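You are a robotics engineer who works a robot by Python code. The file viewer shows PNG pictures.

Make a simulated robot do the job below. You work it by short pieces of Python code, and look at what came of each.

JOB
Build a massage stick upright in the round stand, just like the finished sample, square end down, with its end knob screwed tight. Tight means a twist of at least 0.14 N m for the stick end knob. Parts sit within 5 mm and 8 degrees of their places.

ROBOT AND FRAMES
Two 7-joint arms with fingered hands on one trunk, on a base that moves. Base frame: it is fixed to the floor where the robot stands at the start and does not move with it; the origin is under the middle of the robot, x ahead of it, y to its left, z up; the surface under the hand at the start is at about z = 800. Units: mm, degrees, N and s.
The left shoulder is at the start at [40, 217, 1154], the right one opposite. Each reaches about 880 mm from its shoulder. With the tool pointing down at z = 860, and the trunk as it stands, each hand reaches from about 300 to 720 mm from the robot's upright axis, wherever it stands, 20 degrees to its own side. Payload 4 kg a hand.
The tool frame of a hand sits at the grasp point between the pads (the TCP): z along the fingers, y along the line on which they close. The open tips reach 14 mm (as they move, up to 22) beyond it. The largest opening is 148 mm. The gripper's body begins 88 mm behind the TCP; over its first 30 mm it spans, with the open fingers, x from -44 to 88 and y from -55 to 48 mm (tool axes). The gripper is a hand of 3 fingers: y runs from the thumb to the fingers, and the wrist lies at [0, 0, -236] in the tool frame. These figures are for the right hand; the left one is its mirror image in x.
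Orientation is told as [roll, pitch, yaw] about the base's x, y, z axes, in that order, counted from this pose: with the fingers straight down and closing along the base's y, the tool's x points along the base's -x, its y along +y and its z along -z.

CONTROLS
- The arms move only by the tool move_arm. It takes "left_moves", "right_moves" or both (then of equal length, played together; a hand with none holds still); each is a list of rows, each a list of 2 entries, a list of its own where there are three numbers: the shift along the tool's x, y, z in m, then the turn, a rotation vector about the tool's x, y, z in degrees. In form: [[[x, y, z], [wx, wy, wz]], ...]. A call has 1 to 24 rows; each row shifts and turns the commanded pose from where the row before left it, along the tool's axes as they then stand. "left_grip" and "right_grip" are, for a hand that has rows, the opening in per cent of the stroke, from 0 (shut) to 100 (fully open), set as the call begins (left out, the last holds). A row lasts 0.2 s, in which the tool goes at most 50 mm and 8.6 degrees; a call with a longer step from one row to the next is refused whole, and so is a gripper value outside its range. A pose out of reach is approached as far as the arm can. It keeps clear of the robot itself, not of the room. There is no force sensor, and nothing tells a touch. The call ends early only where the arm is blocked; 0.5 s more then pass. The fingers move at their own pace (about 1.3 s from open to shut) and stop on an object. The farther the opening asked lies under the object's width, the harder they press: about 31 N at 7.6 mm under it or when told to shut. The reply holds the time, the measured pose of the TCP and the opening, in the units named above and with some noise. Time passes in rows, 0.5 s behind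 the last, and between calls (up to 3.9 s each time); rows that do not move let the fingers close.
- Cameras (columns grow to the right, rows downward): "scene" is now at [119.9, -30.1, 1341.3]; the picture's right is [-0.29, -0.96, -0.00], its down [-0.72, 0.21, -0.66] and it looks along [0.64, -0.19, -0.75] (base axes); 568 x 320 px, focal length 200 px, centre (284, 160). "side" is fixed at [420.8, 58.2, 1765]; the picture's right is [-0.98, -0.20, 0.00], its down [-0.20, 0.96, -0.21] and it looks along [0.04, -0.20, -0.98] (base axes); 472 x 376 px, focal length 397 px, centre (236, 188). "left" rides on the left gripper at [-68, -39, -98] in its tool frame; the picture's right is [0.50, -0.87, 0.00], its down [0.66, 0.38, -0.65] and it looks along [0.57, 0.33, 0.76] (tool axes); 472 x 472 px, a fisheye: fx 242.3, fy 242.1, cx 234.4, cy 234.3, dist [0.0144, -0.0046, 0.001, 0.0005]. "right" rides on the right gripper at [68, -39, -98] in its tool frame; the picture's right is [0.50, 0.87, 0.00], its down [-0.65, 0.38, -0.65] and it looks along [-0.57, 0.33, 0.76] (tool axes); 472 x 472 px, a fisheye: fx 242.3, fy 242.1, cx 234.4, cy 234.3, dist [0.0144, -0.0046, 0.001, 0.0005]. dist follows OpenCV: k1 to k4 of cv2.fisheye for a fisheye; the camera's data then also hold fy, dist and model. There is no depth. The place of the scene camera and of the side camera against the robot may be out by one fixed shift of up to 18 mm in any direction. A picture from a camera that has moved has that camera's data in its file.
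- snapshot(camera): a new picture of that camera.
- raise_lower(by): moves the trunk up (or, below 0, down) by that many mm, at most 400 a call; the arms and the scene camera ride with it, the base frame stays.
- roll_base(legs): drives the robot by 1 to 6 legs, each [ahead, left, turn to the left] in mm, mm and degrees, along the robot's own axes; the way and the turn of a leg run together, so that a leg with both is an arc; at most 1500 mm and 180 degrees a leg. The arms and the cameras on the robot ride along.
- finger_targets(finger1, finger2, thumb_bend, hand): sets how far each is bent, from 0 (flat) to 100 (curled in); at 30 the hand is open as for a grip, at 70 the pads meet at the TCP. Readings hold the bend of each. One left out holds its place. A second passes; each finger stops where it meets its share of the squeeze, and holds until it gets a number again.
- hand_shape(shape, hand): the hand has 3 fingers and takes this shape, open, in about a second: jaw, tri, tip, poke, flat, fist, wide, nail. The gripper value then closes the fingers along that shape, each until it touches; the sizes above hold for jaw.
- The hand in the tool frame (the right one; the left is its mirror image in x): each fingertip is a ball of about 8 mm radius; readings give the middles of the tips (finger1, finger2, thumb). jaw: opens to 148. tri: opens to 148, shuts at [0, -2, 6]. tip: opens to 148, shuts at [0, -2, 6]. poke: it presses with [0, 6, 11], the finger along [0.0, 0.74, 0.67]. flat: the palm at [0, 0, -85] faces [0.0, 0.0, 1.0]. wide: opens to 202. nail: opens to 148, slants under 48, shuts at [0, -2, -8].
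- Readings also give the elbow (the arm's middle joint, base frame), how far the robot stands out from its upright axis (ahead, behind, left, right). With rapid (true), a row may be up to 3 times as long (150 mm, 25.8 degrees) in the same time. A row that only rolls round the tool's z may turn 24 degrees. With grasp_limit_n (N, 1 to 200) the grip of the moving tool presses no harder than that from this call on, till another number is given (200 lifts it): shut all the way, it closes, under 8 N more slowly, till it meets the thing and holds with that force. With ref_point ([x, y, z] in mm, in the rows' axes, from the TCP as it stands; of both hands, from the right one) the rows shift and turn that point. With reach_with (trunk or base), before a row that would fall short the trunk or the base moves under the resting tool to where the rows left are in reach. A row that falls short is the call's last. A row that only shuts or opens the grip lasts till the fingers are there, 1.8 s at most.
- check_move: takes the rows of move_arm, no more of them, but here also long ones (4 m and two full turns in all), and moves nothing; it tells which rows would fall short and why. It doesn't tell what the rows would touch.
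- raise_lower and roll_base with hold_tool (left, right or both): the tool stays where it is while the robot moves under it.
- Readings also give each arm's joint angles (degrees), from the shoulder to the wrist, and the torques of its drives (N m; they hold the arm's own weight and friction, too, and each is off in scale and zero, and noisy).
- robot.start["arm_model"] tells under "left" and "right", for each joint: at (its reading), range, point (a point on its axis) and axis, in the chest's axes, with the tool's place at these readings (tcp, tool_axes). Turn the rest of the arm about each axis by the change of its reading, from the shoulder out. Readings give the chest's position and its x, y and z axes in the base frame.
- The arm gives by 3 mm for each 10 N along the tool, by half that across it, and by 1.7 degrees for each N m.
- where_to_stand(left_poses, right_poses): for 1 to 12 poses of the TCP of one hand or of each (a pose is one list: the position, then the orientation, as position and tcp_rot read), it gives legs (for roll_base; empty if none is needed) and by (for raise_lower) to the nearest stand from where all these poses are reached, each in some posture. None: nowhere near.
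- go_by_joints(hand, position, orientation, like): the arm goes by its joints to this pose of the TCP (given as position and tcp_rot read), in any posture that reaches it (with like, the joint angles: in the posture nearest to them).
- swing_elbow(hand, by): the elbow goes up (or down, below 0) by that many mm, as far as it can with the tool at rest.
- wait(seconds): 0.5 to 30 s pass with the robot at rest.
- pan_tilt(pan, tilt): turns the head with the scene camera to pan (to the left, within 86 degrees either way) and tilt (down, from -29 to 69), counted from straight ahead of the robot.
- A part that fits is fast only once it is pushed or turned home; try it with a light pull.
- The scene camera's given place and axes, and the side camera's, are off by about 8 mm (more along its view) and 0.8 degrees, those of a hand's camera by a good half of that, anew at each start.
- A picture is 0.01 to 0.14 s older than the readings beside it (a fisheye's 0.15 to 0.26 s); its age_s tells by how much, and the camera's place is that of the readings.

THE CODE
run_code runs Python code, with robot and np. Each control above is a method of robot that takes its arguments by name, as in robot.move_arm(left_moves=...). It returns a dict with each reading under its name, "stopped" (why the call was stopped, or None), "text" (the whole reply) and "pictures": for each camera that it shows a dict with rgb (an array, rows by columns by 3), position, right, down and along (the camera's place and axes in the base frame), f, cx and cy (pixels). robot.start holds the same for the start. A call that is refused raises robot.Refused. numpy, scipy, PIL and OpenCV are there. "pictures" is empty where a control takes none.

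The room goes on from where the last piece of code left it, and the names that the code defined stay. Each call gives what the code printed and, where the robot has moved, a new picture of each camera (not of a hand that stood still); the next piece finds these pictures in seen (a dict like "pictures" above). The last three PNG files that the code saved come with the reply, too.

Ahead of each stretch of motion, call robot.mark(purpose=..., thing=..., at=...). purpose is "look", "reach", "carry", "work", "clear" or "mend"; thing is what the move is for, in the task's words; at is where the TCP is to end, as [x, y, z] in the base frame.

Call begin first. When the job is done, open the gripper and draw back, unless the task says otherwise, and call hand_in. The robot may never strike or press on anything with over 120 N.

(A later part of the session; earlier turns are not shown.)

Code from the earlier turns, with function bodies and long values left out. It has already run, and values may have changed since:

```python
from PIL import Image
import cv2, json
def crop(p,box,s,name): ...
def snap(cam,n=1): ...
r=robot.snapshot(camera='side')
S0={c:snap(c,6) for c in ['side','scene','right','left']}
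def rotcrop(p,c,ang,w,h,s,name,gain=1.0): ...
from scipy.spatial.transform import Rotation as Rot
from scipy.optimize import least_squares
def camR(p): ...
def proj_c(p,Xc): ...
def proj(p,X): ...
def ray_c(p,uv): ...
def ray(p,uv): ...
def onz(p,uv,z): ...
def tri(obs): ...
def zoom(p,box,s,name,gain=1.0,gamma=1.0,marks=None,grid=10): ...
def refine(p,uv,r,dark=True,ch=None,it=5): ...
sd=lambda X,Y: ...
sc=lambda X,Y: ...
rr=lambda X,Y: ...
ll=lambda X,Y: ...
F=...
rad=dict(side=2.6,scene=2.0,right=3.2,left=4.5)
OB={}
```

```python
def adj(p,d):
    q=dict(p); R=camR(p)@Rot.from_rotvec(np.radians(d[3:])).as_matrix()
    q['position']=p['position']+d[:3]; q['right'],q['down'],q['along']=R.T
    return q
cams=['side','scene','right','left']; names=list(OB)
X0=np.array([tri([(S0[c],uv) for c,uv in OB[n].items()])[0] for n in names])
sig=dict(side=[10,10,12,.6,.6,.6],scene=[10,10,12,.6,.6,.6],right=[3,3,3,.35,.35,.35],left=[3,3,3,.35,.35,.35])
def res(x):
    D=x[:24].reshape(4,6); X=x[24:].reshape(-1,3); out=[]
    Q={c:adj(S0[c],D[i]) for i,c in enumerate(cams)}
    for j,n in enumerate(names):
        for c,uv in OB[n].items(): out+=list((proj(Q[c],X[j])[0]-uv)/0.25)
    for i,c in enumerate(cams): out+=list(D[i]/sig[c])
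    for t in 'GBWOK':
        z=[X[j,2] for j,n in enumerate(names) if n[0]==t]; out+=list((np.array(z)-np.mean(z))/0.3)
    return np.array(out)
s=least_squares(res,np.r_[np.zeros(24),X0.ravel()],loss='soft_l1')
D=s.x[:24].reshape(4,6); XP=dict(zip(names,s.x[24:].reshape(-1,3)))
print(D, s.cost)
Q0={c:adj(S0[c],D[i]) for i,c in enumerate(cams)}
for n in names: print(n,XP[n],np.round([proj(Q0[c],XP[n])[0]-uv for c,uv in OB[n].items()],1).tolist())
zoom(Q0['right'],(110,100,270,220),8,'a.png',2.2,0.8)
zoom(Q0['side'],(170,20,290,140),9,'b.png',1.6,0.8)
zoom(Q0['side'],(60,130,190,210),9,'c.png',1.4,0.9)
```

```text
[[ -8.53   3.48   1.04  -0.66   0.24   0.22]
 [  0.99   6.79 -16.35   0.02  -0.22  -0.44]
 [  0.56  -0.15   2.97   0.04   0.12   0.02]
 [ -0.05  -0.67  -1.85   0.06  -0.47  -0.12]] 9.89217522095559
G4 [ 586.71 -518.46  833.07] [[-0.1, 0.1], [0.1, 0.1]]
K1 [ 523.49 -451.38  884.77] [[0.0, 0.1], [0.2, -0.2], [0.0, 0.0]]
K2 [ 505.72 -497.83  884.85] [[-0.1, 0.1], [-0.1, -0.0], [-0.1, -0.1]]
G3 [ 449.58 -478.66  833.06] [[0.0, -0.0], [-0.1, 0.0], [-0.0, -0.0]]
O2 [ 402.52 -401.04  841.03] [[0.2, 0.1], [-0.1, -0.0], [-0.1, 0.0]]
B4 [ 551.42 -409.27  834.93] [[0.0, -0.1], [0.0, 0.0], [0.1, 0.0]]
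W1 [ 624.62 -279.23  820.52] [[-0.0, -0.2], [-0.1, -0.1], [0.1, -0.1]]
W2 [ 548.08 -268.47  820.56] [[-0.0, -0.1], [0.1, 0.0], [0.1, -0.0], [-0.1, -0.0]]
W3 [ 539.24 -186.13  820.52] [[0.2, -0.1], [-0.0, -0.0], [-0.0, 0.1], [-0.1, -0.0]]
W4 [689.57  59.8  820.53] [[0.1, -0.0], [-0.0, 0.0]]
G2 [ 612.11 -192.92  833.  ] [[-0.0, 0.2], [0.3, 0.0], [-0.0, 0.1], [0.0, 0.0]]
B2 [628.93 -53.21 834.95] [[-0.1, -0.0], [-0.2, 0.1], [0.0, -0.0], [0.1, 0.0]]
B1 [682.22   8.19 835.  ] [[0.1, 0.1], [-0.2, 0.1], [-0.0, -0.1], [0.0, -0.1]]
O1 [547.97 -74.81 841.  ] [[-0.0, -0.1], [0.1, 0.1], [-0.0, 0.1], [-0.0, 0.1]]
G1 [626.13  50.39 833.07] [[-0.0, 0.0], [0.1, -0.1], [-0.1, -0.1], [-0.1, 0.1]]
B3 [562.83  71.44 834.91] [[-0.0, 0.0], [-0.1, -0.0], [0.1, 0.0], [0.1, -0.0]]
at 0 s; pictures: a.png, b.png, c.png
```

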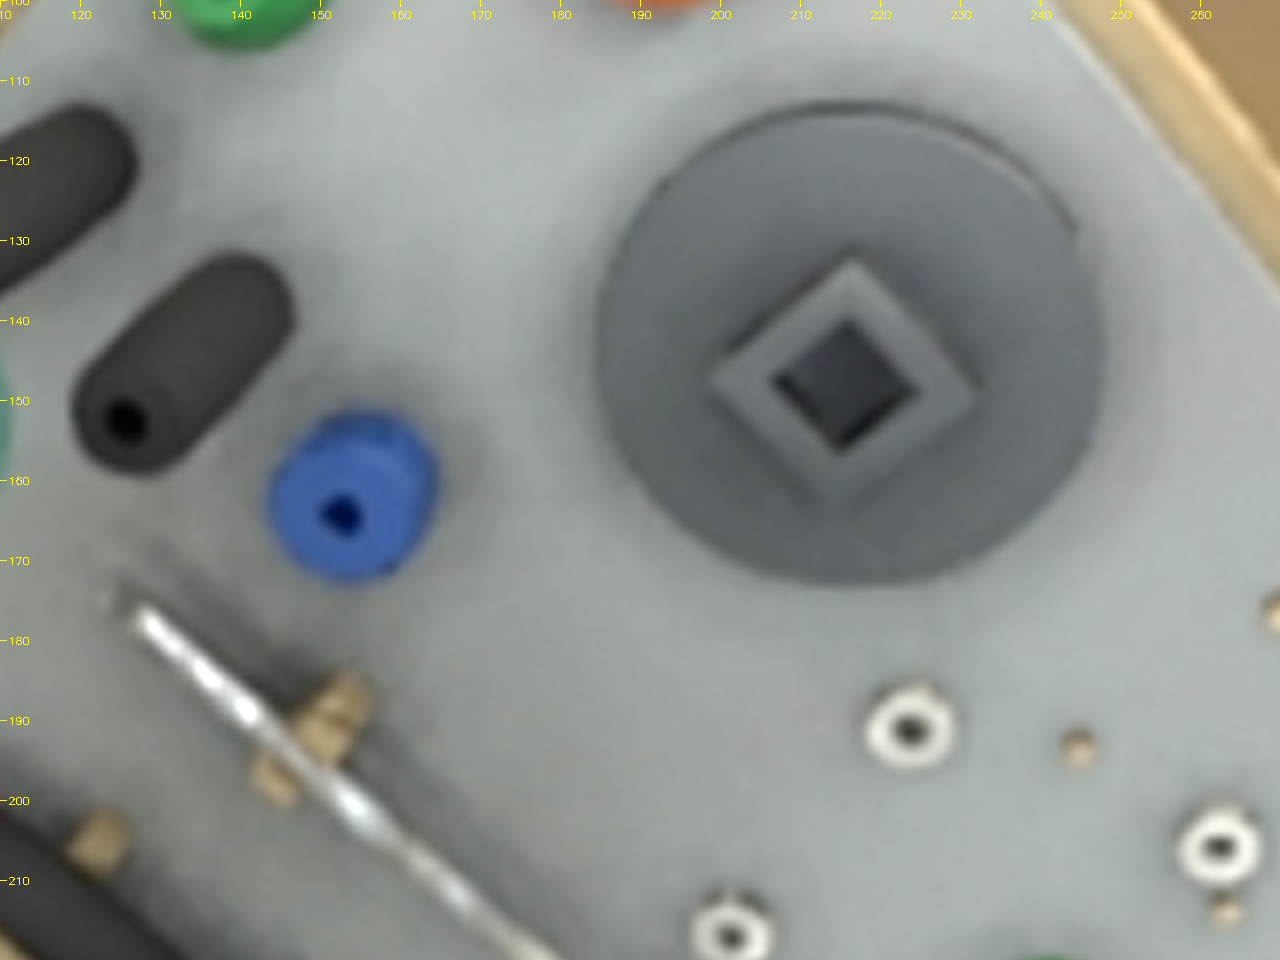

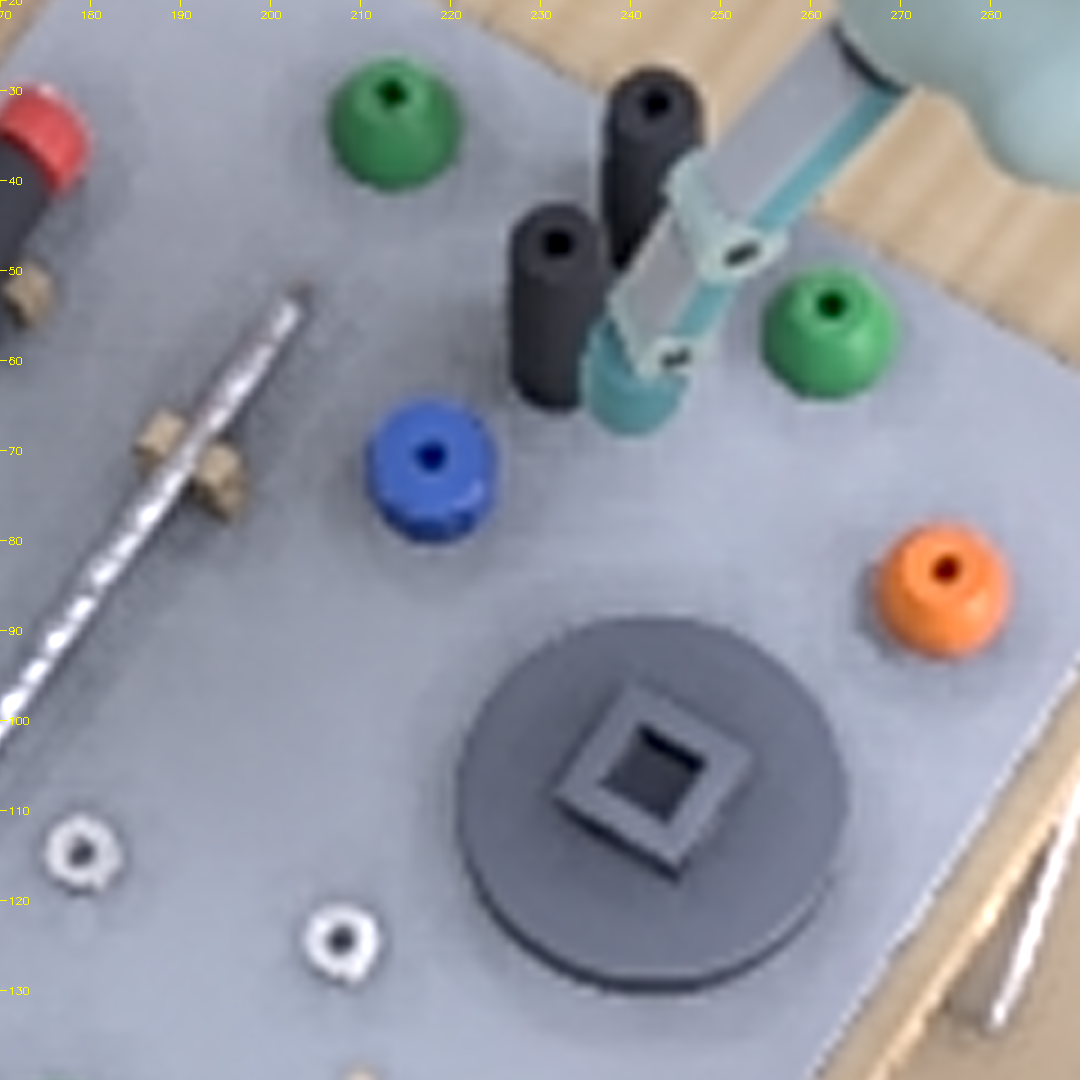

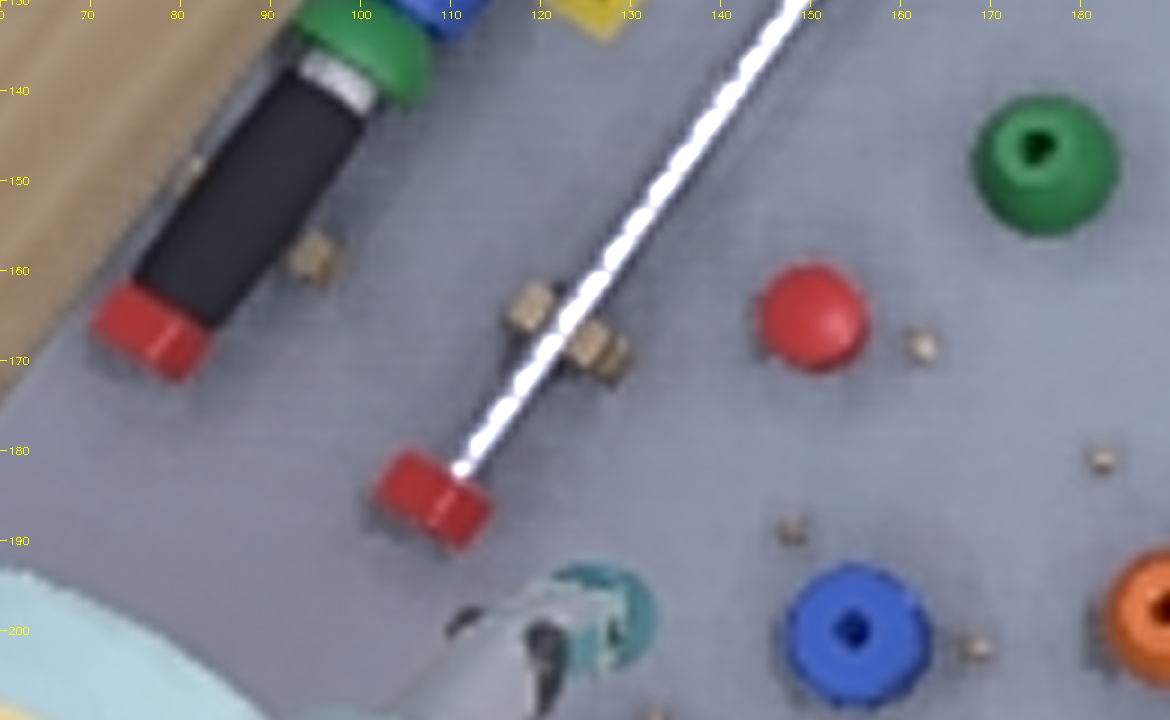

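```python
zr=lambda X,Y:(110+X/8,100+Y/8); zs=lambda X,Y:(170+X/9,20+Y/9); zs2=lambda X,Y:(60+X/9,130+Y/9); zc=lambda X,Y:(100+X/3,Y/3)
# socket corners
for a,b in [((846,314),(707,763)),((921,391),(670,824)),((841,455),(601,785)),((770,381),(642,722))]:
    print('inner',*tri([(Q0['right'],zr(*a)),(Q0['side'],zs(*b))]))
for a,b in [((853,257),(753,750)),((979,398),(678,871)),((832,508),(557,793)),((708,378),(633,680))]:
    print('outer',*tri([(Q0['right'],zr(*a)),(Q0['side'],zs(*b))]))
print('rod tip',*tri([(Q0['right'],zr(116,595)),(Q0['side'],zs(305,288))]))
print('sq',*tri([(Q0['right'],rr(703,940)),(Q0['side'],zs2(433,499)),(Q0['scene'],sc(358,220))]))
print('knob',*tri([(Q0['right'],rr(683,813)),(Q0['side'],zs2(813,318)),(Q0['scene'],sc(496,296)),(Q0['left'],ll(807,162))]))
print('mat corners',*tri([(Q0['side'],sd(514,1128)),(Q0['left'],ll(177,817)),(Q0['scene'],sc(68,529))]))
print('mat corners',*tri([(Q0['side'],sd(1063,285)),(Q0['right'],(179,34)),(Q0['scene'],sc(1298,612))]))
print('mat far',onz(Q0['side'],sd(597,15),812),onz(Q0['scene'],sc(244,128),812))
for uv in [(178,540),(1057,602),(350,262),(920,350)]: print('table',onz(Q0['scene'],zc(*uv),810))
# shelf edge: line in side cam and in scene
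def plane(p,a,b):
    n=np.cross(ray(p,a)[0],ray(p,b)[0]); return n/np.linalg.norm(n),p['position']
n1,c1=plane(Q0['side'],sd(0,415),sd(335,0))
for uv in [(300,102),(860,115)]:
    d=ray(Q0['scene'],zc(*uv))[0]; c=Q0['scene']['position']; print('shelf',c+d*((c1-c)@n1)/(d@n1))
pg=[((419,256),(374,844)),((638,246),(434,758)),((840,254),(492,676)),((443,460),(457,897)),((653,449),(516,809)),((843,447),(572,726)),((1013,457),(628,643)),((1157,471),(683,564)),((459,653),(541,952)),((657,636),(597,863)),((839,631),(654,777)),((999,630),(709,693)),((1137,635),(764,612))]
PEG=[]
for a,b in pg:
    X,e=tri([(Q0['left'],ll(*a)),(Q0['side'],sd(*b))]); PEG.append(X); print('peg',X,np.round(e,1).tolist())
PEG=np.array(PEG)
```

```text
inner [ 457.41 -332.1   840.  ] [array([ 0.12, -0.08]), array([-0.07, -0.06])]
inner [ 463.75 -311.29  843.13] [array([ 0.11, -0.08]), array([-0.07, -0.06])]
inner [ 484.47 -318.74  842.79] [array([ 0.08, -0.05]), array([-0.05, -0.04])]
inner [ 477.   -339.15  842.5 ] [array([ 0.03, -0.02]), array([-0.02, -0.02])]
outer [ 445.39 -336.99  842.9 ] [array([-0.01,  0.  ]), array([0., 0.])]
outer [ 459.59 -299.65  840.6 ] [array([ 0.39, -0.28]), array([-0.25, -0.2 ])]
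outer [ 496.14 -314.49  842.13] [array([ 0.23, -0.14]), array([-0.13, -0.13])]
outer [ 481.96 -350.58  843.21] [array([ 0.12, -0.08]), array([-0.06, -0.07])]
rod tip [ 598.02 -454.3   831.04] [array([-0.17,  0.07]), array([0.05, 0.14])]
sq [748.76 -65.95 829.99] [array([-0.01,  0.17]), array([-0.04,  0.09]), array([0.11, 0.1 ])]
knob [ 663.12 -136.58  820.92] [array([-0.17,  0.38]), array([0.22, 0.13]), array([0.15, 0.09]), array([-0.28, -0.02])]
mat corners [558.34 124.81 813.03] [array([ 0.01, -0.21]), array([ 0.51, -0.36]), array([-0.49,  0.08])]
mat corners [ 332.82 -464.79  815.81] [array([-0.1 , -0.36]), array([ 0.37, -0.33]), array([-0.25,  0.02])]
mat far [ 672.86 -597.55  812.  ] [900.38  -4.87 812.  ]
table [587.66 250.11 810.  ]
table [ 270.65 -580.41  810.  ]
table [1128.54   39.17  810.  ]
table [ 652.35 -724.83  810.  ]
shelf [ 867.77   30.1  1120.71]
shelf [ 654.37 -484.98 1128.72]
peg [677.81 -20.43 820.56] [[-0.3, 0.2], [0.0, -0.2]]
peg [656.06 -78.85 817.35] [[-0.1, 0.1], [-0.0, -0.1]]
peg [ 633.61 -136.02  818.23] [[-0.2, 0.3], [-0.1, -0.2]]
peg [621.89   0.65 818.4 ] [[-0.1, 0.1], [0.0, -0.1]]
peg [599.54 -57.58 818.58] [[0.2, -0.1], [0.0, 0.1]]
peg [ 578.11 -114.72  818.29] [[-0.0, 0.0], [-0.0, -0.0]]
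peg [ 555.95 -172.5   818.82] [[-0.0, 0.0], [-0.0, -0.0]]
peg [ 533.95 -229.74  818.09] [[-0.2, 0.2], [-0.1, -0.2]]
peg [565.66  22.46 815.98] [[-0.1, 0.0], [0.0, -0.1]]
peg [544.59 -35.87 817.94] [[-0.1, 0.0], [0.0, -0.1]]
peg [522.23 -93.68 818.61] [[0.0, -0.0], [0.0, 0.0]]
peg [ 500.48 -151.58  818.  ] [[0.0, -0.0], [0.0, 0.0]]
peg [ 478.   -209.34  816.77] [[-0.0, 0.0], [-0.0, -0.0]]
at 0 s; pictures: none, as the robot has not moved
```

```python
TY=-21.1
U=np.array([np.cos(np.radians(TY)),np.sin(np.radians(TY)),0]); V=np.array([-U[1],U[0],0]); Z=np.array([0,0,1.])
def T(u,v,z): return u*U+v*V+z*Z
def uvz(X): X=np.asarray(X,float); return np.stack([X@U,X@V,X@Z],-1)
R0=np.diag([-1.,1,-1])
def rpy2R(r): return Rot.from_euler('xyz',r,degrees=True).as_matrix()@R0
def R2rpy(R): return Rot.from_matrix(R@R0).as_euler('xyz',degrees=True)
def RV(ax,deg): return Rot.from_rotvec(np.radians(deg)*np.asarray(ax,float)/np.linalg.norm(ax)).as_matrix()
def down(yaw): return rpy2R([0,0,yaw])
AM=robot.start['arm_model']
def fk(h,q):
    m=AM[h]; R=np.eye(3); t=np.zeros(3); pts=[]; axs=[]
    for i in range(7):
        p=np.array(m['point'][i]); a=np.array(m['axis'][i]); a=a/np.linalg.norm(a)
        pts.append(R@p+t); axs.append(R@a)
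        Ri=Rot.from_rotvec(a*np.radians(q[i]-m['at'][i])).as_matrix()
        t=R@(p-Ri@p)+t; R=R@Ri
    return R@np.array(m['tcp'])+t, R@np.array(m['tool_axes']).T, np.array(pts), np.array(axs)
def ik(h,p,R,q0,C,Rc,n=60,w=0.0,qref=None):
    # p,R in base frame; C,Rc chest pose
    pc=Rc.T@(p-C); Rt=Rc.T@R; q=np.array(q0,float); lo,hi=np.array(AM[h]['range']).T
    for it in range(n):
        x,Rx,pts,axs=fk(h,q)
        e=np.r_[(pc-x)/300,Rot.from_matrix(Rt@Rx.T).as_rotvec()]
        if np.linalg.norm(e)<1e-4 and (qref is None or it>15): break
        J=np.r_[np.cross(axs,x-pts).T/300,axs.T]
        W=np.clip(np.minimum(q-lo,hi-q)/15,0.05,1)
        Jp=W[:,None]*J.T@np.linalg.inv((J*W)@J.T+1e-4*np.eye(6))
        dq=Jp@e
        if qref is not None and it<n-10: dq+=(np.eye(7)-Jp@J)@(np.radians(qref-q)*0.2)
        dq*=min(1,0.3/np.abs(dq).max()); q=np.clip(q+np.degrees(dq),lo+1,hi-1)
    x,Rx,pts,axs=fk(h,q)
    return q,np.linalg.norm(pc-x),np.degrees(np.linalg.norm(Rot.from_matrix(Rt@Rx.T).as_rotvec())),(Rc@pts.T).T+C
XP['knob']=np.array([663.1,-136.6,829]); STAND=np.array([470.7,-325.3,842.4])
for n,X in XP.items(): print(n,uvz(X))
print('stand',uvz(STAND)); print(uvz(PEG))
def test(u0,v0,hd,dz):
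    Rc=RV(Z,hd); C=T(u0,v0,1154.4+dz)+Rc@np.array([5.7,0,0])
    for h,L in [('left',['W1','W2','W4','B3','knob']),('right',['G4','O2','B4','K2'])]:
        q=np.array(AM[h]['at'])
        for z in [1335,1220]:
            q,e,a,pts=ik(h,np.r_[STAND[:2],z],down(TY),q,C,Rc); print(h,'top',z,q.round(),round(e,1),round(a,1),'elbow',uvz(pts[3]).round())
        for n in L:
            q2,e,a,pts=ik(h,np.r_[XP[n][:2],830],down(TY),q,C,Rc); print(h,n,q2.round(),round(e,1),round(a,1),'elbow',uvz(pts[3]).round())
test(130,-80,TY,140)
```

```text
G4 [ 734.02 -272.49  833.07]
K1 [ 650.89 -232.66  884.77]
K2 [ 651.03 -282.39  884.85]
G3 [ 591.75 -284.72  833.06]
O2 [ 519.9  -229.25  841.03]
B4 [ 661.79 -183.32  834.93]
W1 [683.26 -35.65 820.52]
W2 [607.98 -53.16 820.56]
W3 [570.09  20.47 820.52]
W4 [621.81 304.03 820.53]
G2 [640.52  40.38 833.  ]
B2 [605.92 176.77 834.95]
B1 [633.54 253.24 835.  ]
O1 [538.16 127.48 841.  ]
G1 [566.01 272.42 833.07]
B3 [499.38 269.27 834.91]
knob [667.82 111.27 829.  ]
stand [ 556.25 -134.04  842.4 ]
[[639.72 224.95 820.56]
 [640.46 162.62 817.35]
 [640.1  101.2  818.23]
 [579.96 224.48 818.4 ]
 [580.07 162.11 818.58]
 [580.65 101.09 818.29]
 [580.77  39.2  818.82]
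 [580.85 -22.11 818.09]
 [519.65 224.59 815.98]
 [520.98 162.59 817.94]
 [520.94 100.61 818.61]
 [521.49  38.75 818.  ]
 [521.31 -23.23 816.77]]
left top 1335 [ 122.    2.  -84.   76. -107.  130.  -58.] 0.0 0.0 elbow [ 480.  122. 1491.]
left top 1220 [ 108.    5.  -84.   91. -113.  120.  -43.] 0.0 0.0 elbow [ 518.  139. 1411.]
left W1 [  69.    8.  -97.   60. -128.   84.  -59.] 0.0 0.0 elbow [ 511.  162. 1162.]
left W2 [  68.   13. -100.   81. -135.   87.  -42.] 0.0 0.0 elbow [ 505.  190. 1156.]
left W4 [  68.   52.  -98.   80. -121.   74.  -79.] 0.0 0.0 elbow [ 399.  408. 1198.]
left B3 [  65.   63. -103.  111. -136.   73.  -55.] 0.0 0.0 elbow [ 341.  451. 1207.]
left knob [  69.   29.  -98.   75. -127.   81.  -63.] 0.0 0.0 elbow [ 481.  289. 1173.]
right top 1335 [ 113.   17.  -71.   90. -128.  151.  109.] 0.0 0.0 elbow [ 494. -377. 1447.]
right top 1220 [  97.   19.  -68.  104. -134.  144.  121.] 0.0 0.0 elbow [ 520. -390. 1349.]
right G4 [  61.   18.  -72.   50. -144.   94.   92.] 0.0 0.0 elbow [ 486. -383. 1133.]
right O2 [  46.   35.  -76.  110. -162.  109.  125.] 0.0 0.0 elbow [ 403. -483. 1084.]
right B4 [  57.   19.  -74.   73. -153.  102.  110.] 0.0 0.0 elbow [ 472. -384. 1108.]
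right K2 [  54.   31.  -73.   80. -149.  100.  106.] 0.0 0.0 elbow [ 442. -461. 1115.]
at 0 s; pictures: none, as the robot has not moved
```

```python
for nm,uv,z in [('yoga near L',(1078,872),0),('yoga near R',(1152,868),0),('yoga far',(985,625),40),('bench foot',(1075,660),0),('bench pad',(1245,527),450),('leg L foot',(372,745),0),('wall base',(1100,570),0)]:
    print(nm,uvz(onz(Q0['scene'],zc(*uv),z)))
# shelf edge as a line along V
def line_uz(obs):
    A=[];b=[]
    for p,uv in obs:
        d=uvz(ray(p,uv)[0]); c=uvz(p['position']); n=np.array([d[2],-d[0]]); n/=np.linalg.norm(n); A.append(n); b.append(n@c[[0,2]])
    x=np.linalg.lstsq(np.array(A),np.array(b),rcond=None)[0]; return x,np.array(A)@x-b
print('shelf lower edge',line_uz([(Q0['scene'],zc(330,103)),(Q0['scene'],zc(850,115)),(Q0['side'],sd(0,415)),(Q0['side'],sd(330,30))]))
print('shelf upper edge',line_uz([(Q0['scene'],zc(330,86)),(Q0['scene'],zc(700,91)),(Q0['side'],sd(0,378)),(Q0['side'],sd(300,8))]))
def rodtest(u0,v0,dz,tilt=7):
    Rc=RV(Z,TY); C=T(u0,v0,1154.4+dz)+Rc@np.array([5.7,0,0])
    q=np.array(AM['left']['at'])
    for p,R in [(T(553,290,1079),down(0)),(T(650,100,950),down(TY-45)),(T(722,10,838),RV(V,-tilt)@down(TY-90)),(T(640,0,950),RV(U,-25)@RV(V,-tilt)@down(TY-90)),(T(580,-60,1060),RV(U,-60)@RV(V,-tilt)@down(TY-90)),(T(556,-126,1070),RV(U,-90)@RV(V,-tilt)@down(TY-90)),(T(556,-126,1015),RV(U,-90)@RV(V,-tilt)@down(TY-90))]:
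        q,e,a,pts=ik('left',p,R,q,C,Rc); print(q.round(),round(e,1),round(a,1),'elbow',uvz(pts[3]).round(),'wrist',uvz(pts[5]).round(),'toolz',uvz(R[:,2]),'toolx',uvz(R[:,0]))
rodtest(130,-130,140)
test(130,-130,TY,140)
zoom(S0['side'],(0,0,472,376),3,'a.png',1.2,grid=20)
zoom(S0['right'],(0,0,472,472),2.5,'b.png',1.7,grid=20)
```

```text
yoga near L [ 401.71 -945.46    0.  ]
yoga near R [  420.34 -1087.43     0.  ]
yoga far [ 891.14 -941.71   40.  ]
bench foot [  839.89 -1146.25     0.  ]
bench pad [  891.69 -1186.56   450.  ]
leg L foot [511.39 435.64   0.  ]
wall base [ 1105.44 -1333.74    -0.  ]
shelf lower edge (array([ 787.01, 1126.09]), array([-1.81,  1.72,  4.45, -4.37]))
shelf upper edge (array([ 791.41, 1140.48]), array([-2.44,  2.41,  1.28, -1.25]))
[ 100.   72.  -99.  108. -122.  109.  -69.] 0.0 0.0 elbow [ 309.  427. 1314.] wrist [ 553.  290. 1315.] toolz [ 0.  0. -1.] toolx [-0.93 -0.36  0.  ]
[  86.   39. -105.   92. -119.   87. -106.] 0.0 0.0 elbow [ 470.  297. 1269.] wrist [ 650.  100. 1186.] toolz [ 0.  0. -1.] toolx [-0.71  0.71  0.  ]
[  76.   19. -109.   66. -119.   69. -146.] 0.0 0.0 elbow [ 512.  180. 1198.] wrist [ 693.   10. 1072.] toolz [ 0.12  0.   -0.99] toolx [-0.  1. -0.]
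[  77.   43.  -97.  101. -111.   61. -139.] 0.0 0.0 elbow [ 450.  316. 1230.] wrist [ 611.   99. 1162.] toolz [ 0.12 -0.42 -0.9 ] toolx [-0.    0.91 -0.42]
[  64.   54.  -78.  115.  -83.   40. -146.] 0.0 0.0 elbow [ 386.  367. 1197.] wrist [ 551.  143. 1177.] toolz [ 0.12 -0.86 -0.5 ] toolx [-0.    0.5  -0.87]
[  25.   37.  -41.  110.  -74.   46. -171.] 0.0 0.0 elbow [ 320.  290. 1028.] wrist [ 527.  108. 1070.] toolz [ 0.12 -0.99 -0.  ] toolx [-0.  0. -1.]
[  13.   24.  -24.  103.  -90.   66. -171.] 0.1 9.7 elbow [277. 224. 972.] wrist [ 527.  108. 1015.] toolz [ 0.12 -0.99 -0.  ] toolx [-0.  0. -1.]
left top 1335 [ 121.   10.  -84.   83. -107.  131.  -59.] 0.0 0.0 elbow [ 479.  122. 1489.]
left top 1220 [ 108.   12.  -84.   98. -113.  121.  -44.] 0.0 0.0 elbow [ 515.  138. 1409.]
left W1 [  69.   15.  -97.   65. -128.   84.  -61.] 0.0 0.0 elbow [ 505.  156. 1164.]
left W2 [  68.   20.  -99.   86. -136.   86.  -44.] 0.0 0.0 elbow [ 496.  185. 1158.]
left W4 [  68.   55.  -98.   75. -116.   72.  -88.] 0.0 0.0 elbow [ 387.  369. 1202.]
left B3 [  65.   68. -103.  106. -131.   69.  -64.] 0.0 0.0 elbow [ 317.  415. 1219.]
left knob [  69.   34.  -97.   75. -126.   80.  -68.] 0.0 0.0 elbow [ 466.  269. 1177.]
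right top 1335 [ 113.   10.  -71.   85. -129.  150.  112.] 0.0 0.0 elbow [ 501. -380. 1450.]
right top 1220 [  97.   12.  -69.   99. -135.  143.  124.] 0.0 0.0 elbow [ 529. -392. 1353.]
right G4 [  62.   13.  -73.   48. -145.   94.   95.] 0.0 0.0 elbow [ 494. -399. 1133.]
right O2 [  49.   28.  -80.  108. -162.  110.  130.] 0.0 0.0 elbow [ 428. -493. 1082.]
right B4 [  58.   12.  -76.   69. -153.  102.  113.] 0.0 0.0 elbow [ 482. -393. 1109.]
right K2 [  56.   26.  -75.   79. -151.  101.  110.] 0.0 0.0 elbow [ 457. -479. 1111.]
at 0 s; pictures: a.png, b.png
```

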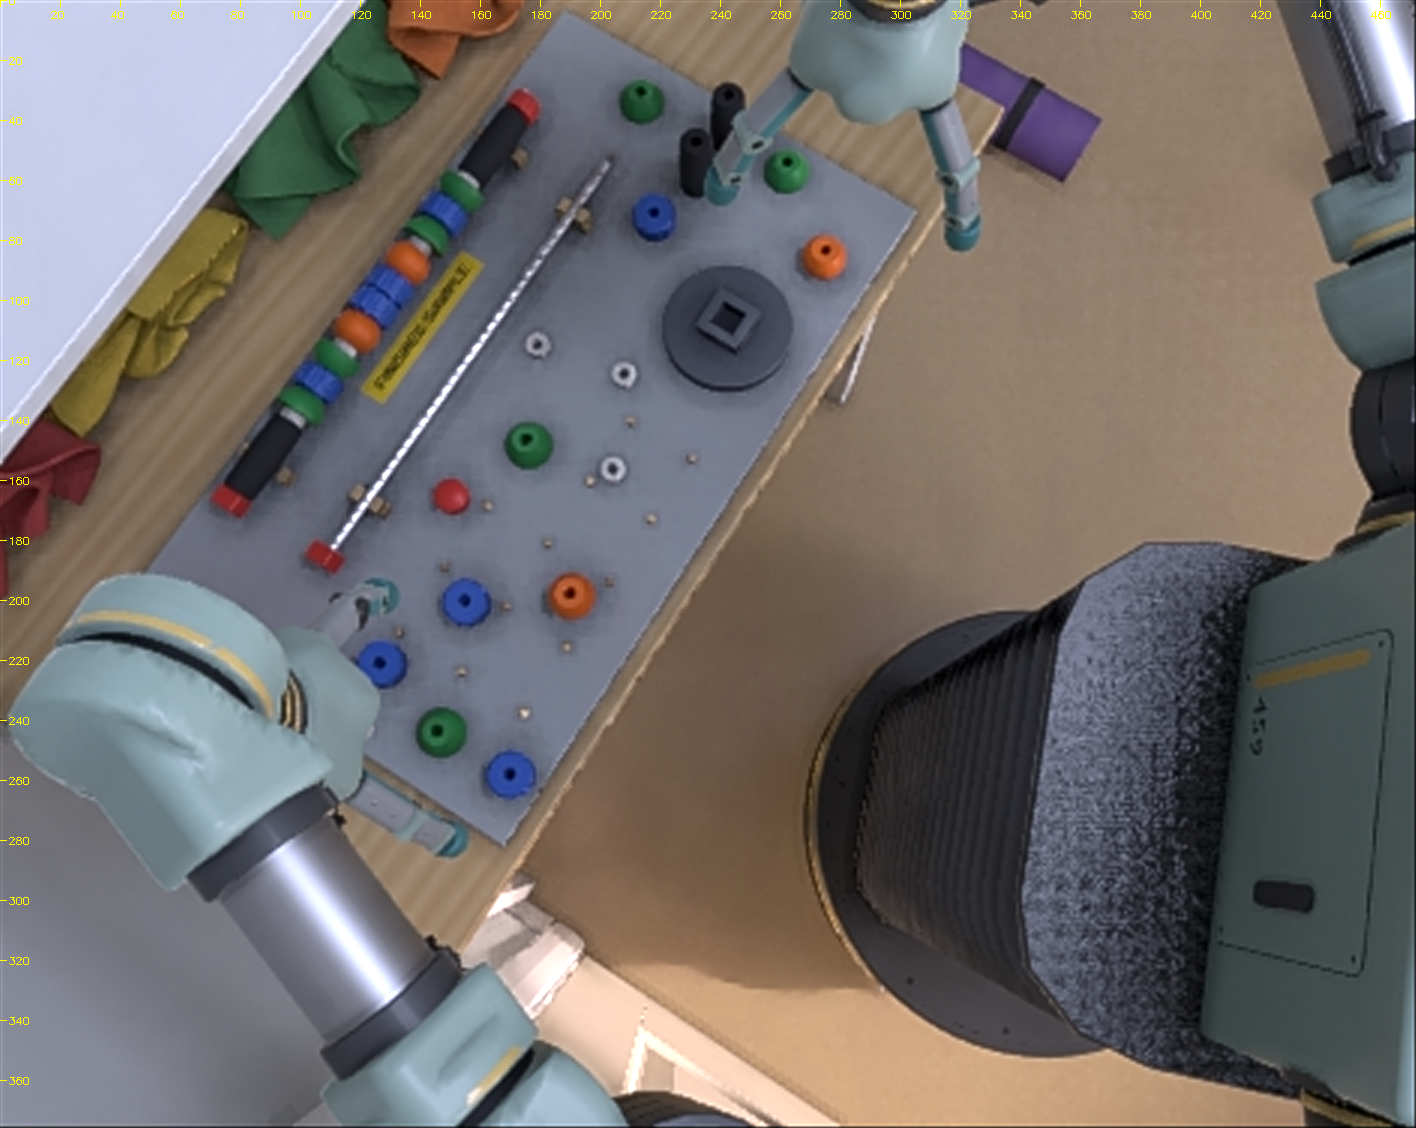

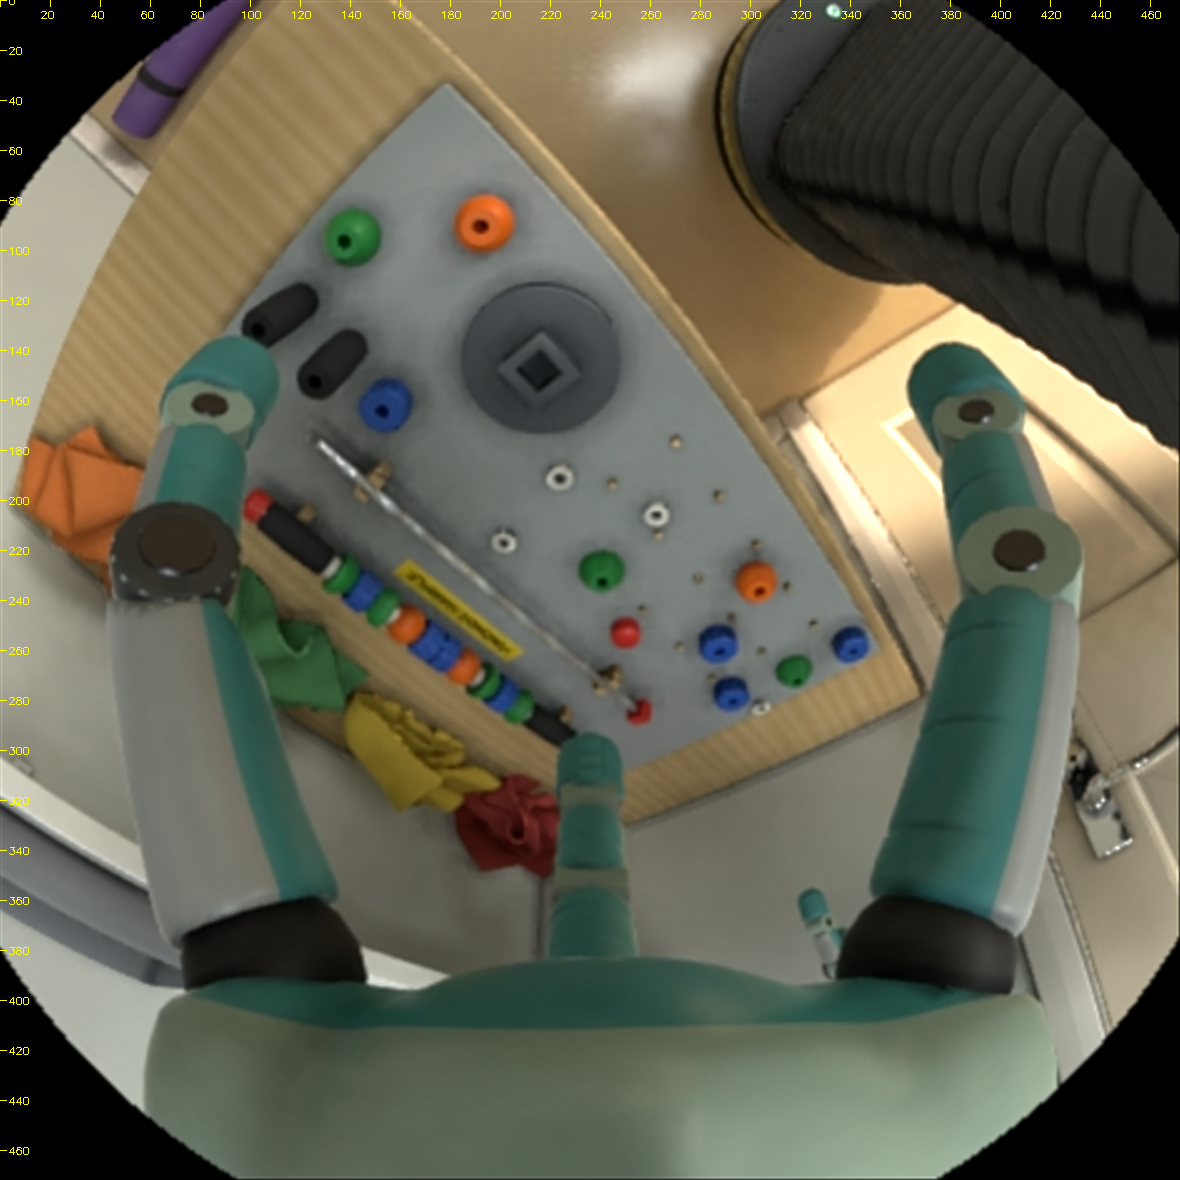

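```python
from scipy.spatial.transform import Slerp
print([robot.snapshot(camera='left')['pictures']['left']['position'] for i in range(4)])
LAST=robot.start
def show(r,keys=('position','tcp_rot','grip_width','fingertips','joint angles','elbow'),hands=('left','right')):
    print('t',r.get('t'),'stopped',r.get('stopped'),'base',r.get('robot x, y, heading'),'chest',r.get('chest position'))
    for h in hands:
        if h+'_position' in r:
            print(h,'uvz',uvz(r[h+'_position']),'rot',r[h+'_tcp_rot'],'w',r[h+'_grip_width'],'tips',r[h+'_fingertips'],'q',r[h+'_joint angles'],'elbow',uvz(r[h+'_elbow']).round())
tgt=T(10,-130,0); d=RV(Z,-TY/2)@tgt/np.sinc(np.radians(TY/2)/np.pi)
robot.mark(purpose='reach',thing='the rod of the massage stick',at=T(630,-59,1079).tolist())
r=robot.roll_base(legs=[[float(d[0]),float(d[1]),TY]]); show(r)
b=r['robot x, y, heading']; e=RV(Z,-b[2])@(T(130,-130,0)-np.array([b[0],b[1],0])); print(e)
r=robot.roll_base(legs=[[float(e[0]),float(e[1]),0]],hold_tool='left'); show(r)
r=robot.pan_tilt(pan=0,tilt=48); show(r); print(r['text']); LAST=r
```

```text
[array([ 689.8,   30.7, 1176.3]), array([ 689.8,   30.7, 1176.3]), array([ 689.8,   30.7, 1176.3]), array([ 689.8,   30.7, 1176.3])]
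t 2.4 stopped None base [-39.5, -125.3, -21.3] chest [-32.4, -126.8, 1152.4]
left uvz [ 631.16  -58.72 1078.5 ] rot [0.0, 0.2, -21.0] w 148.1 tips [[-70.9, 41.0, 6.1], [71.1, 40.6, 6.6], [0.3, -82.5, 5.9]] q [109.1, 6.2, -99.0, 46.5, -113.3, 121.3, -91.4] elbow [ 397.   97. 1269.]
right uvz [ 412.98 -461.36 1117.6 ] rot [0.1, 0.0, -21.0] w 148.1 tips [[70.5, 41.4, 6.2], [-70.6, 41.5, 6.0], [-0.6, -82.3, 5.5]] q [112.3, 60.2, -80.3, 109.5, -129.0, 148.3, 84.2] elbow [ 239. -650. 1238.]
[121.74   1.54   0.  ]
t 5.5 stopped None base [73.1, -165.9, -21.2] chest [78.2, -169.5, 1153.0]
left uvz [ 627.75  -61.   1079.2 ] rot [0.1, 0.2, -21.0] w 148.1 tips [[-70.9, 41.0, 6.1], [71.1, 40.6, 6.6], [0.3, -82.5, 5.9]] q [109.9, 20.8, -90.2, 89.4, -112.2, 119.6, -60.8] elbow [ 501.  187. 1276.]
right uvz [ 531.6  -462.11 1117.5 ] rot [0.1, 0.0, -21.1] w 148.1 tips [[70.5, 41.4, 6.2], [-70.6, 41.5, 6.0], [-0.6, -82.3, 5.5]] q [112.3, 60.3, -80.3, 109.5, -129.0, 148.3, 84.2] elbow [ 358. -650. 1238.]
t 6.7 stopped None base [73.0, -165.8, -21.2] chest [78.5, -169.6, 1153.0]
left uvz [ 628.42  -59.67 1079.4 ] rot [0.1, 0.2, -21.0] w 148.1 tips [[-70.9, 41.0, 6.1], [71.1, 40.6, 6.6], [0.3, -82.5, 5.9]] q [109.9, 20.8, -90.2, 89.3, -112.2, 119.6, -60.9] elbow [ 501.  187. 1276.]
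right uvz [ 531.85 -461.37 1117.1 ] rot [0.1, 0.0, -21.1] w 148.1 tips [[70.5, 41.4, 6.2], [-70.6, 41.5, 6.0], [-0.6, -82.3, 5.5]] q [112.3, 60.3, -80.4, 109.5, -129.0, 148.3, 84.1] elbow [ 358. -650. 1238.]
t: 6.7
left_position: [564.8, -281.9, 1079.4]
left_tcp_rot: [0.1, 0.2, -21.0]
left_grip_width: 148.1
left_shape: jaw
left_bend: [30.0, 30.0, 30.0]
left_fingertips: [[-70.9, 41.0, 6.1], [71.1, 40.6, 6.6], [0.3, -82.5, 5.9]]
left_joint angles: [109.9, 20.8, -90.2, 89.3, -112.2, 119.6, -60.9]
left_joint torques: [21.33, -0.26, 4.27, -4.32, -0.26, 0.14, 0.15]
left_elbow: [535.1, -5.7, 1275.5]
right_position: [330.1, -621.9, 1117.1]
right_tcp_rot: [0.1, 0.0, -21.1]
right_grip_width: 148.1
right_shape: jaw
right_bend: [30.0, 30.0, 30.0]
right_fingertips: [[70.5, 41.4, 6.2], [-70.6, 41.5, 6.0], [-0.6, -82.3, 5.5]]
right_joint angles: [112.3, 60.3, -80.4, 109.5, -129.0, 148.3, 84.1]
right_joint torques: [13.11, -2.93, 6.63, -1.48, 0.01, -0.03, 0.1]
right_elbow: [99.8, -734.7, 1237.7]
trunk travel left (down, up): [-325.0, 181.0]
robot x, y, heading: [73.0, -165.8, -21.2]
stands out: [594.0, 276.0, 379.0, 592.0]
chest position: [78.5, -169.6, 1153.0]
chest axes: [[0.9325, -0.3611, -0.0044], [0.3611, 0.9325, 0.0012], [0.0036, -0.0027, 1.0]]
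head pan, tilt: [0.0, 47.9]
at 7 s; pictures: scene, right, left, side
```

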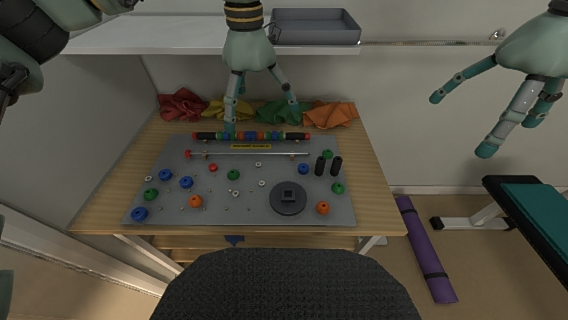

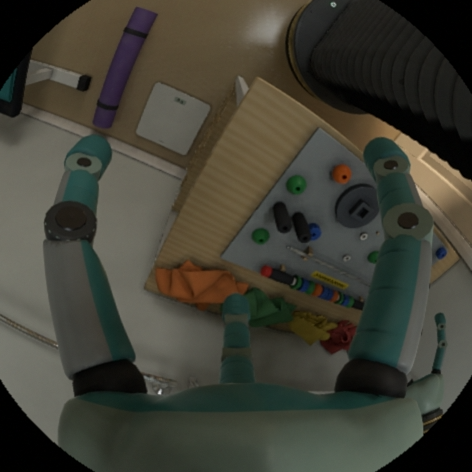

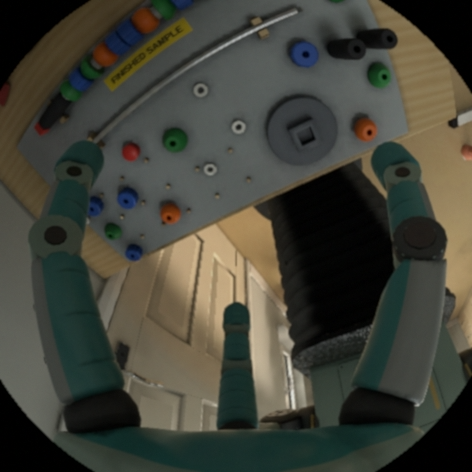

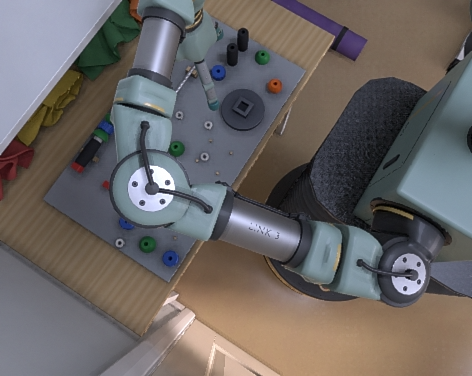

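```python
VIEWS=[]   # dict(cam, p, obs{name:uv}, grp)
for c in cams: VIEWS.append(dict(cam=c,p=S0[c],obs={n:OB[n][c] for n in OB if c in OB[n]},grp=c if c!='scene' else 'scene0'))
CAL={'side':np.zeros(6),'scene0':np.zeros(6),'left':np.zeros(6),'right':np.zeros(6)}
def adjc(p,d):
    R=camR(p); q=dict(p); q['position']=p['position']+R@d[:3]
    q['right'],q['down'],q['along']=(R@Rot.from_rotvec(np.radians(d[3:])).as_matrix()).T
    return q
MAP={n:XP[n].copy() for n in names}
GONE=set()
def BA(verbose=True):
    global CAL,MAP
    gs=sorted({v['grp'] for v in VIEWS}); ns=sorted({n for v in VIEWS for n in v['obs']})
    hv=[i for i,v in enumerate(VIEWS) if v['cam'] in('left','right')]
    x0=np.r_[np.concatenate([CAL.get(g,np.zeros(6)) for g in gs]),np.concatenate([MAP[n] for n in ns]),np.zeros(6*len(hv))]
    ng=6*len(gs); nn=3*len(ns); ix={n:j for j,n in enumerate(ns)}
    pre=[(np.array([ix[n] for n in v['obs']]),np.array(list(v['obs'].values())),np.array([0.45 if n[0]=='W' else 0.22 for n in v['obs']]),camR(v['p'])) for v in VIEWS]
    def res(x):
        D=x[:ng].reshape(-1,6); X=x[ng:ng+nn].reshape(-1,3); E=x[ng+nn:].reshape(-1,6); out=[]
        for i,v in enumerate(VIEWS):
            d=D[gs.index(v['grp'])]+(E[hv.index(i)] if i in hv else 0); j,uv,sg,R=pre[i]
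            Xc=((X[j]-v['p']['position'])@R-d[:3])@Rot.from_rotvec(np.radians(d[3:])).as_matrix()
            out.append(((proj_c(v['p'],Xc)-uv)/sg[:,None]).ravel())
        for i,g in enumerate(gs): out.append(D[i]/(np.array([3,3,3,.35,.35,.35]) if g in('left','right') else np.array([12,12,12,.7,.7,.7])))
        out.append((E/np.array([.35,.35,.35,.06,.06,.06])).ravel())
        for t in 'GBWOK':
            z=np.array([X[j,2] for j,n in enumerate(ns) if n[0]==t]); out.append((z-z.mean())/0.2)
        return np.concatenate(out)
    s=least_squares(res,x0,loss='soft_l1',max_nfev=30)
    for i,g in enumerate(gs): CAL[g]=s.x[6*i:6*i+6]
    for n in ns: MAP[n]=s.x[ng+3*ix[n]:ng+3*ix[n]+3]
    for k,i in enumerate(hv): VIEWS[i]['E']=s.x[ng+nn+6*k:ng+nn+6*k+6]
    if verbose:
        cov=np.linalg.inv(s.jac.T@s.jac); sdv=np.sqrt(np.diag(cov))
        print('cost',round(s.cost,1),'n',len(s.fun))
        for i,g in enumerate(gs): print(g,CAL[g],'+-',sdv[6*i:6*i+6])
def cal(p,g): return adjc(p,CAL[g])
def hole_obs(p,q,n,tol=3.0):
    X=MAP[n]; uv=proj(q,X)[0]; H,W=p['rgb'].shape[:2]
    if not(8<uv[0]<W-8 and 8<uv[1]<H-8): return None
    if p.get('model')=='fisheye' and np.hypot(uv[0]-234.4,uv[1]-234.3)>255: return None
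    d=X-q['position']
    if -d[2]/np.linalg.norm(d)<(0.75 if n[0]=='W' else 0.55): return None
    c=proj(q,X+4.5*np.array([[1,0,0],[0,1,0],[-1,0,0],[0,-1,0],[.7,.7,0],[-.7,.7,0]])); rp=np.linalg.norm(c-uv,axis=1).max()
    g=p['rgbf'].max(2)
    # coarse search
    gb=cv2.GaussianBlur(g,(0,0),max(rp*.5,.6))-cv2.GaussianBlur(g,(0,0),max(rp*1.3,1.5)); t=int(np.ceil(tol)); x,y=np.round(uv).astype(int)
    w=gb[y-t:y+t+1,x-t:x+t+1]; k=np.unravel_index(w.argmin(),w.shape)
    try: u2=refine(p,(x-t+k[1],y-t+k[0]),max(rp*1.45,1.8))
    except Exception: return None
    if not np.all(np.isfinite(u2)) or np.linalg.norm(u2-uv)>tol: return None
    ring=proj(q,X+7.2*np.c_[np.cos(np.arange(8)*np.pi/4),np.sin(np.arange(8)*np.pi/4),np.zeros(8)])-uv+u2
    im=p['rgbf'].astype(np.float32)
    col=cv2.remap(im,ring[:,0].astype(np.float32)[None],ring[:,1].astype(np.float32)[None],cv2.INTER_LINEAR)[0]
    cen=cv2.getRectSubPix(im,(1,1),tuple(map(float,u2)))[0,0]
    if cen.max()>0.8*col.max(1).min(): return None
    m=col.mean(0)
    ok=dict(G=m[1]>1.25*m[0] and m[1]>1.2*m[2],B=m[2]>1.3*m[1],O=m[0]>1.4*m[1],W=m.min()>0.7*m.max(),K=m.max()<70)[n[0]]
    return u2 if ok else None
def addview(cam,p,grp=None,tol=3.5):
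    grp=grp or cam; q=cal(p,grp); obs={}
    for n in MAP:
        if n in GONE: continue
        u=hole_obs(p,q,n,tol)
        if u is not None: obs[n]=u
    print(cam,{n:np.round(u-proj(q,MAP[n])[0],1).tolist() for n,u in obs.items()})
    if len(obs)>=2: VIEWS.append(dict(cam=cam,p=p,obs=obs,grp=grp))
BA(False)
S1={c:snap(c,6) for c in cams}
CAL['scene1']=CAL['scene0'].copy()
addview('left',S1['left']); addview('right',S1['right']); addview('side',S1['side']); addview('scene',S1['scene'],'scene1',3)
BA()
for n in MAP: print(n,uvz(MAP[n]))
C=np.array(LAST['chest position']); Rc=np.array(LAST['chest axes']).T
if (Rc[:,0]@U)<0.99: Rc=Rc.T
for yaw in (-90,90):
  R=RV(U,-90)@RV(V,-10)@down(TY+yaw)
  for q0 in ([100,40,-100,100,-110,60,-130 if yaw<0 else 40],[70,50,-80,110,-80,50,-130 if yaw<0 else 40],[40,40,-50,110,-80,50,-130 if yaw<0 else 40]):
    q,e,a,pts=ik('left',T(556,-126,1015),R,q0,C,Rc); print(yaw,q.round(),round(e,1),round(a,1),'elbow',uvz(pts[3]).round())
```

```text
left {'K1': [0.8, -2.7], 'K2': [0.9, -2.6], 'G3': [0.7, -2.0], 'O2': [0.7, -2.1], 'B4': [0.2, -2.2], 'W1': [-0.5, -1.7], 'W2': [-0.6, -1.2], 'W3': [-0.8, -0.6], 'G2': [-1.1, -0.9], 'B2': [-1.4, -0.1], 'B1': [-1.4, -0.1], 'O1': [-1.0, -0.0], 'G1': [-1.1, 0.5], 'B3': [-1.2, 0.4]}
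right {'G4': [-1.9, -0.1], 'K1': [-1.8, 0.0], 'K2': [-1.7, -0.0], 'G3': [-1.9, -0.2], 'O2': [-2.0, 0.2]}
side {'K1': [0.0, -0.1], 'K2': [0.1, -0.0], 'G3': [-0.0, 0.1], 'O2': [-0.3, -0.1], 'B4': [-0.0, 0.1], 'W1': [-0.0, 0.1], 'W2': [0.0, 0.2], 'W3': [-0.2, 0.1], 'W4': [-0.5, 0.3], 'G2': [0.0, -0.1], 'G1': [0.1, 0.1], 'B3': [0.1, 0.1]}
scene {'G4': [-0.4, -0.6], 'K1': [-0.3, -0.7], 'K2': [-0.2, -0.7], 'G3': [-0.2, -0.5], 'O2': [-0.1, -1.0], 'B4': [-0.3, -0.4], 'W1': [-0.4, 2.4], 'W3': [-0.4, -0.8], 'G2': [-0.2, -0.5], 'B2': [-0.1, -0.7], 'B1': [-0.1, -0.5], 'O1': [-0.2, -0.7], 'G1': [-0.1, -0.4], 'B3': [0.2, -0.8]}
cost 26.4 n 268
left [ 1.76 -0.72  2.55  0.24 -0.13  0.02] +- [2.77 2.68 3.17 0.19 0.15 0.15]
right [-2.9   2.02 -6.11  0.13  0.16 -0.09] +- [2.61 2.58 2.9  0.17 0.19 0.15]
scene0 [-5.24 10.    9.01 -0.12 -0.08 -0.56] +- [3.77 4.1  2.66 0.28 0.27 0.13]
scene1 [-3.29 11.66  7.6  -0.05 -0.11 -0.54] +- [3.13 3.97 2.67 0.3  0.24 0.13]
side [ 2.48  8.73 -3.29 -0.26  0.66  0.12] +- [4.9  5.06 3.77 0.26 0.27 0.16]
G4 [ 735.59 -277.41  833.38]
K1 [ 652.09 -237.1   885.39]
K2 [ 652.25 -287.17  885.49]
G3 [ 592.6  -289.87  833.38]
O2 [ 520.84 -234.13  841.27]
B4 [ 662.68 -187.52  835.17]
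W1 [683.45 -39.15 821.02]
W2 [608.16 -56.75 821.05]
W3 [570.13  17.26 821.04]
W4 [621.26 301.15 821.03]
G2 [640.57  37.15 833.41]
B2 [605.64 173.87 835.21]
B1 [633.09 250.32 835.17]
O1 [537.85 124.48 841.29]
G1 [565.29 269.39 833.4 ]
B3 [498.97 266.21 835.15]
-90 [  46.   48.  -60.  122.  -62.   22. -154.] 0.0 0.0 elbow [369. 342. 981.]
-90 [  45.   48.  -58.  122.  -65.   23. -152.] 0.0 0.0 elbow [367. 340. 976.]
-90 [  34.   41.  -42.  122.  -83.   36. -144.] 0.0 0.0 elbow [349. 313. 928.]
90 [ 47.  48. -61. 122. -61.  21.  25.] 0.0 0.0 elbow [371. 343. 985.]
90 [ 46.  48. -60. 122. -63.  22.  27.] 0.0 0.0 elbow [369. 342. 980.]
90 [ 34.  41. -43. 122. -83.  36.  36.] 0.0 0.0 elbow [350. 314. 929.]
at 7 s; pictures: none, as the robot has not moved
```

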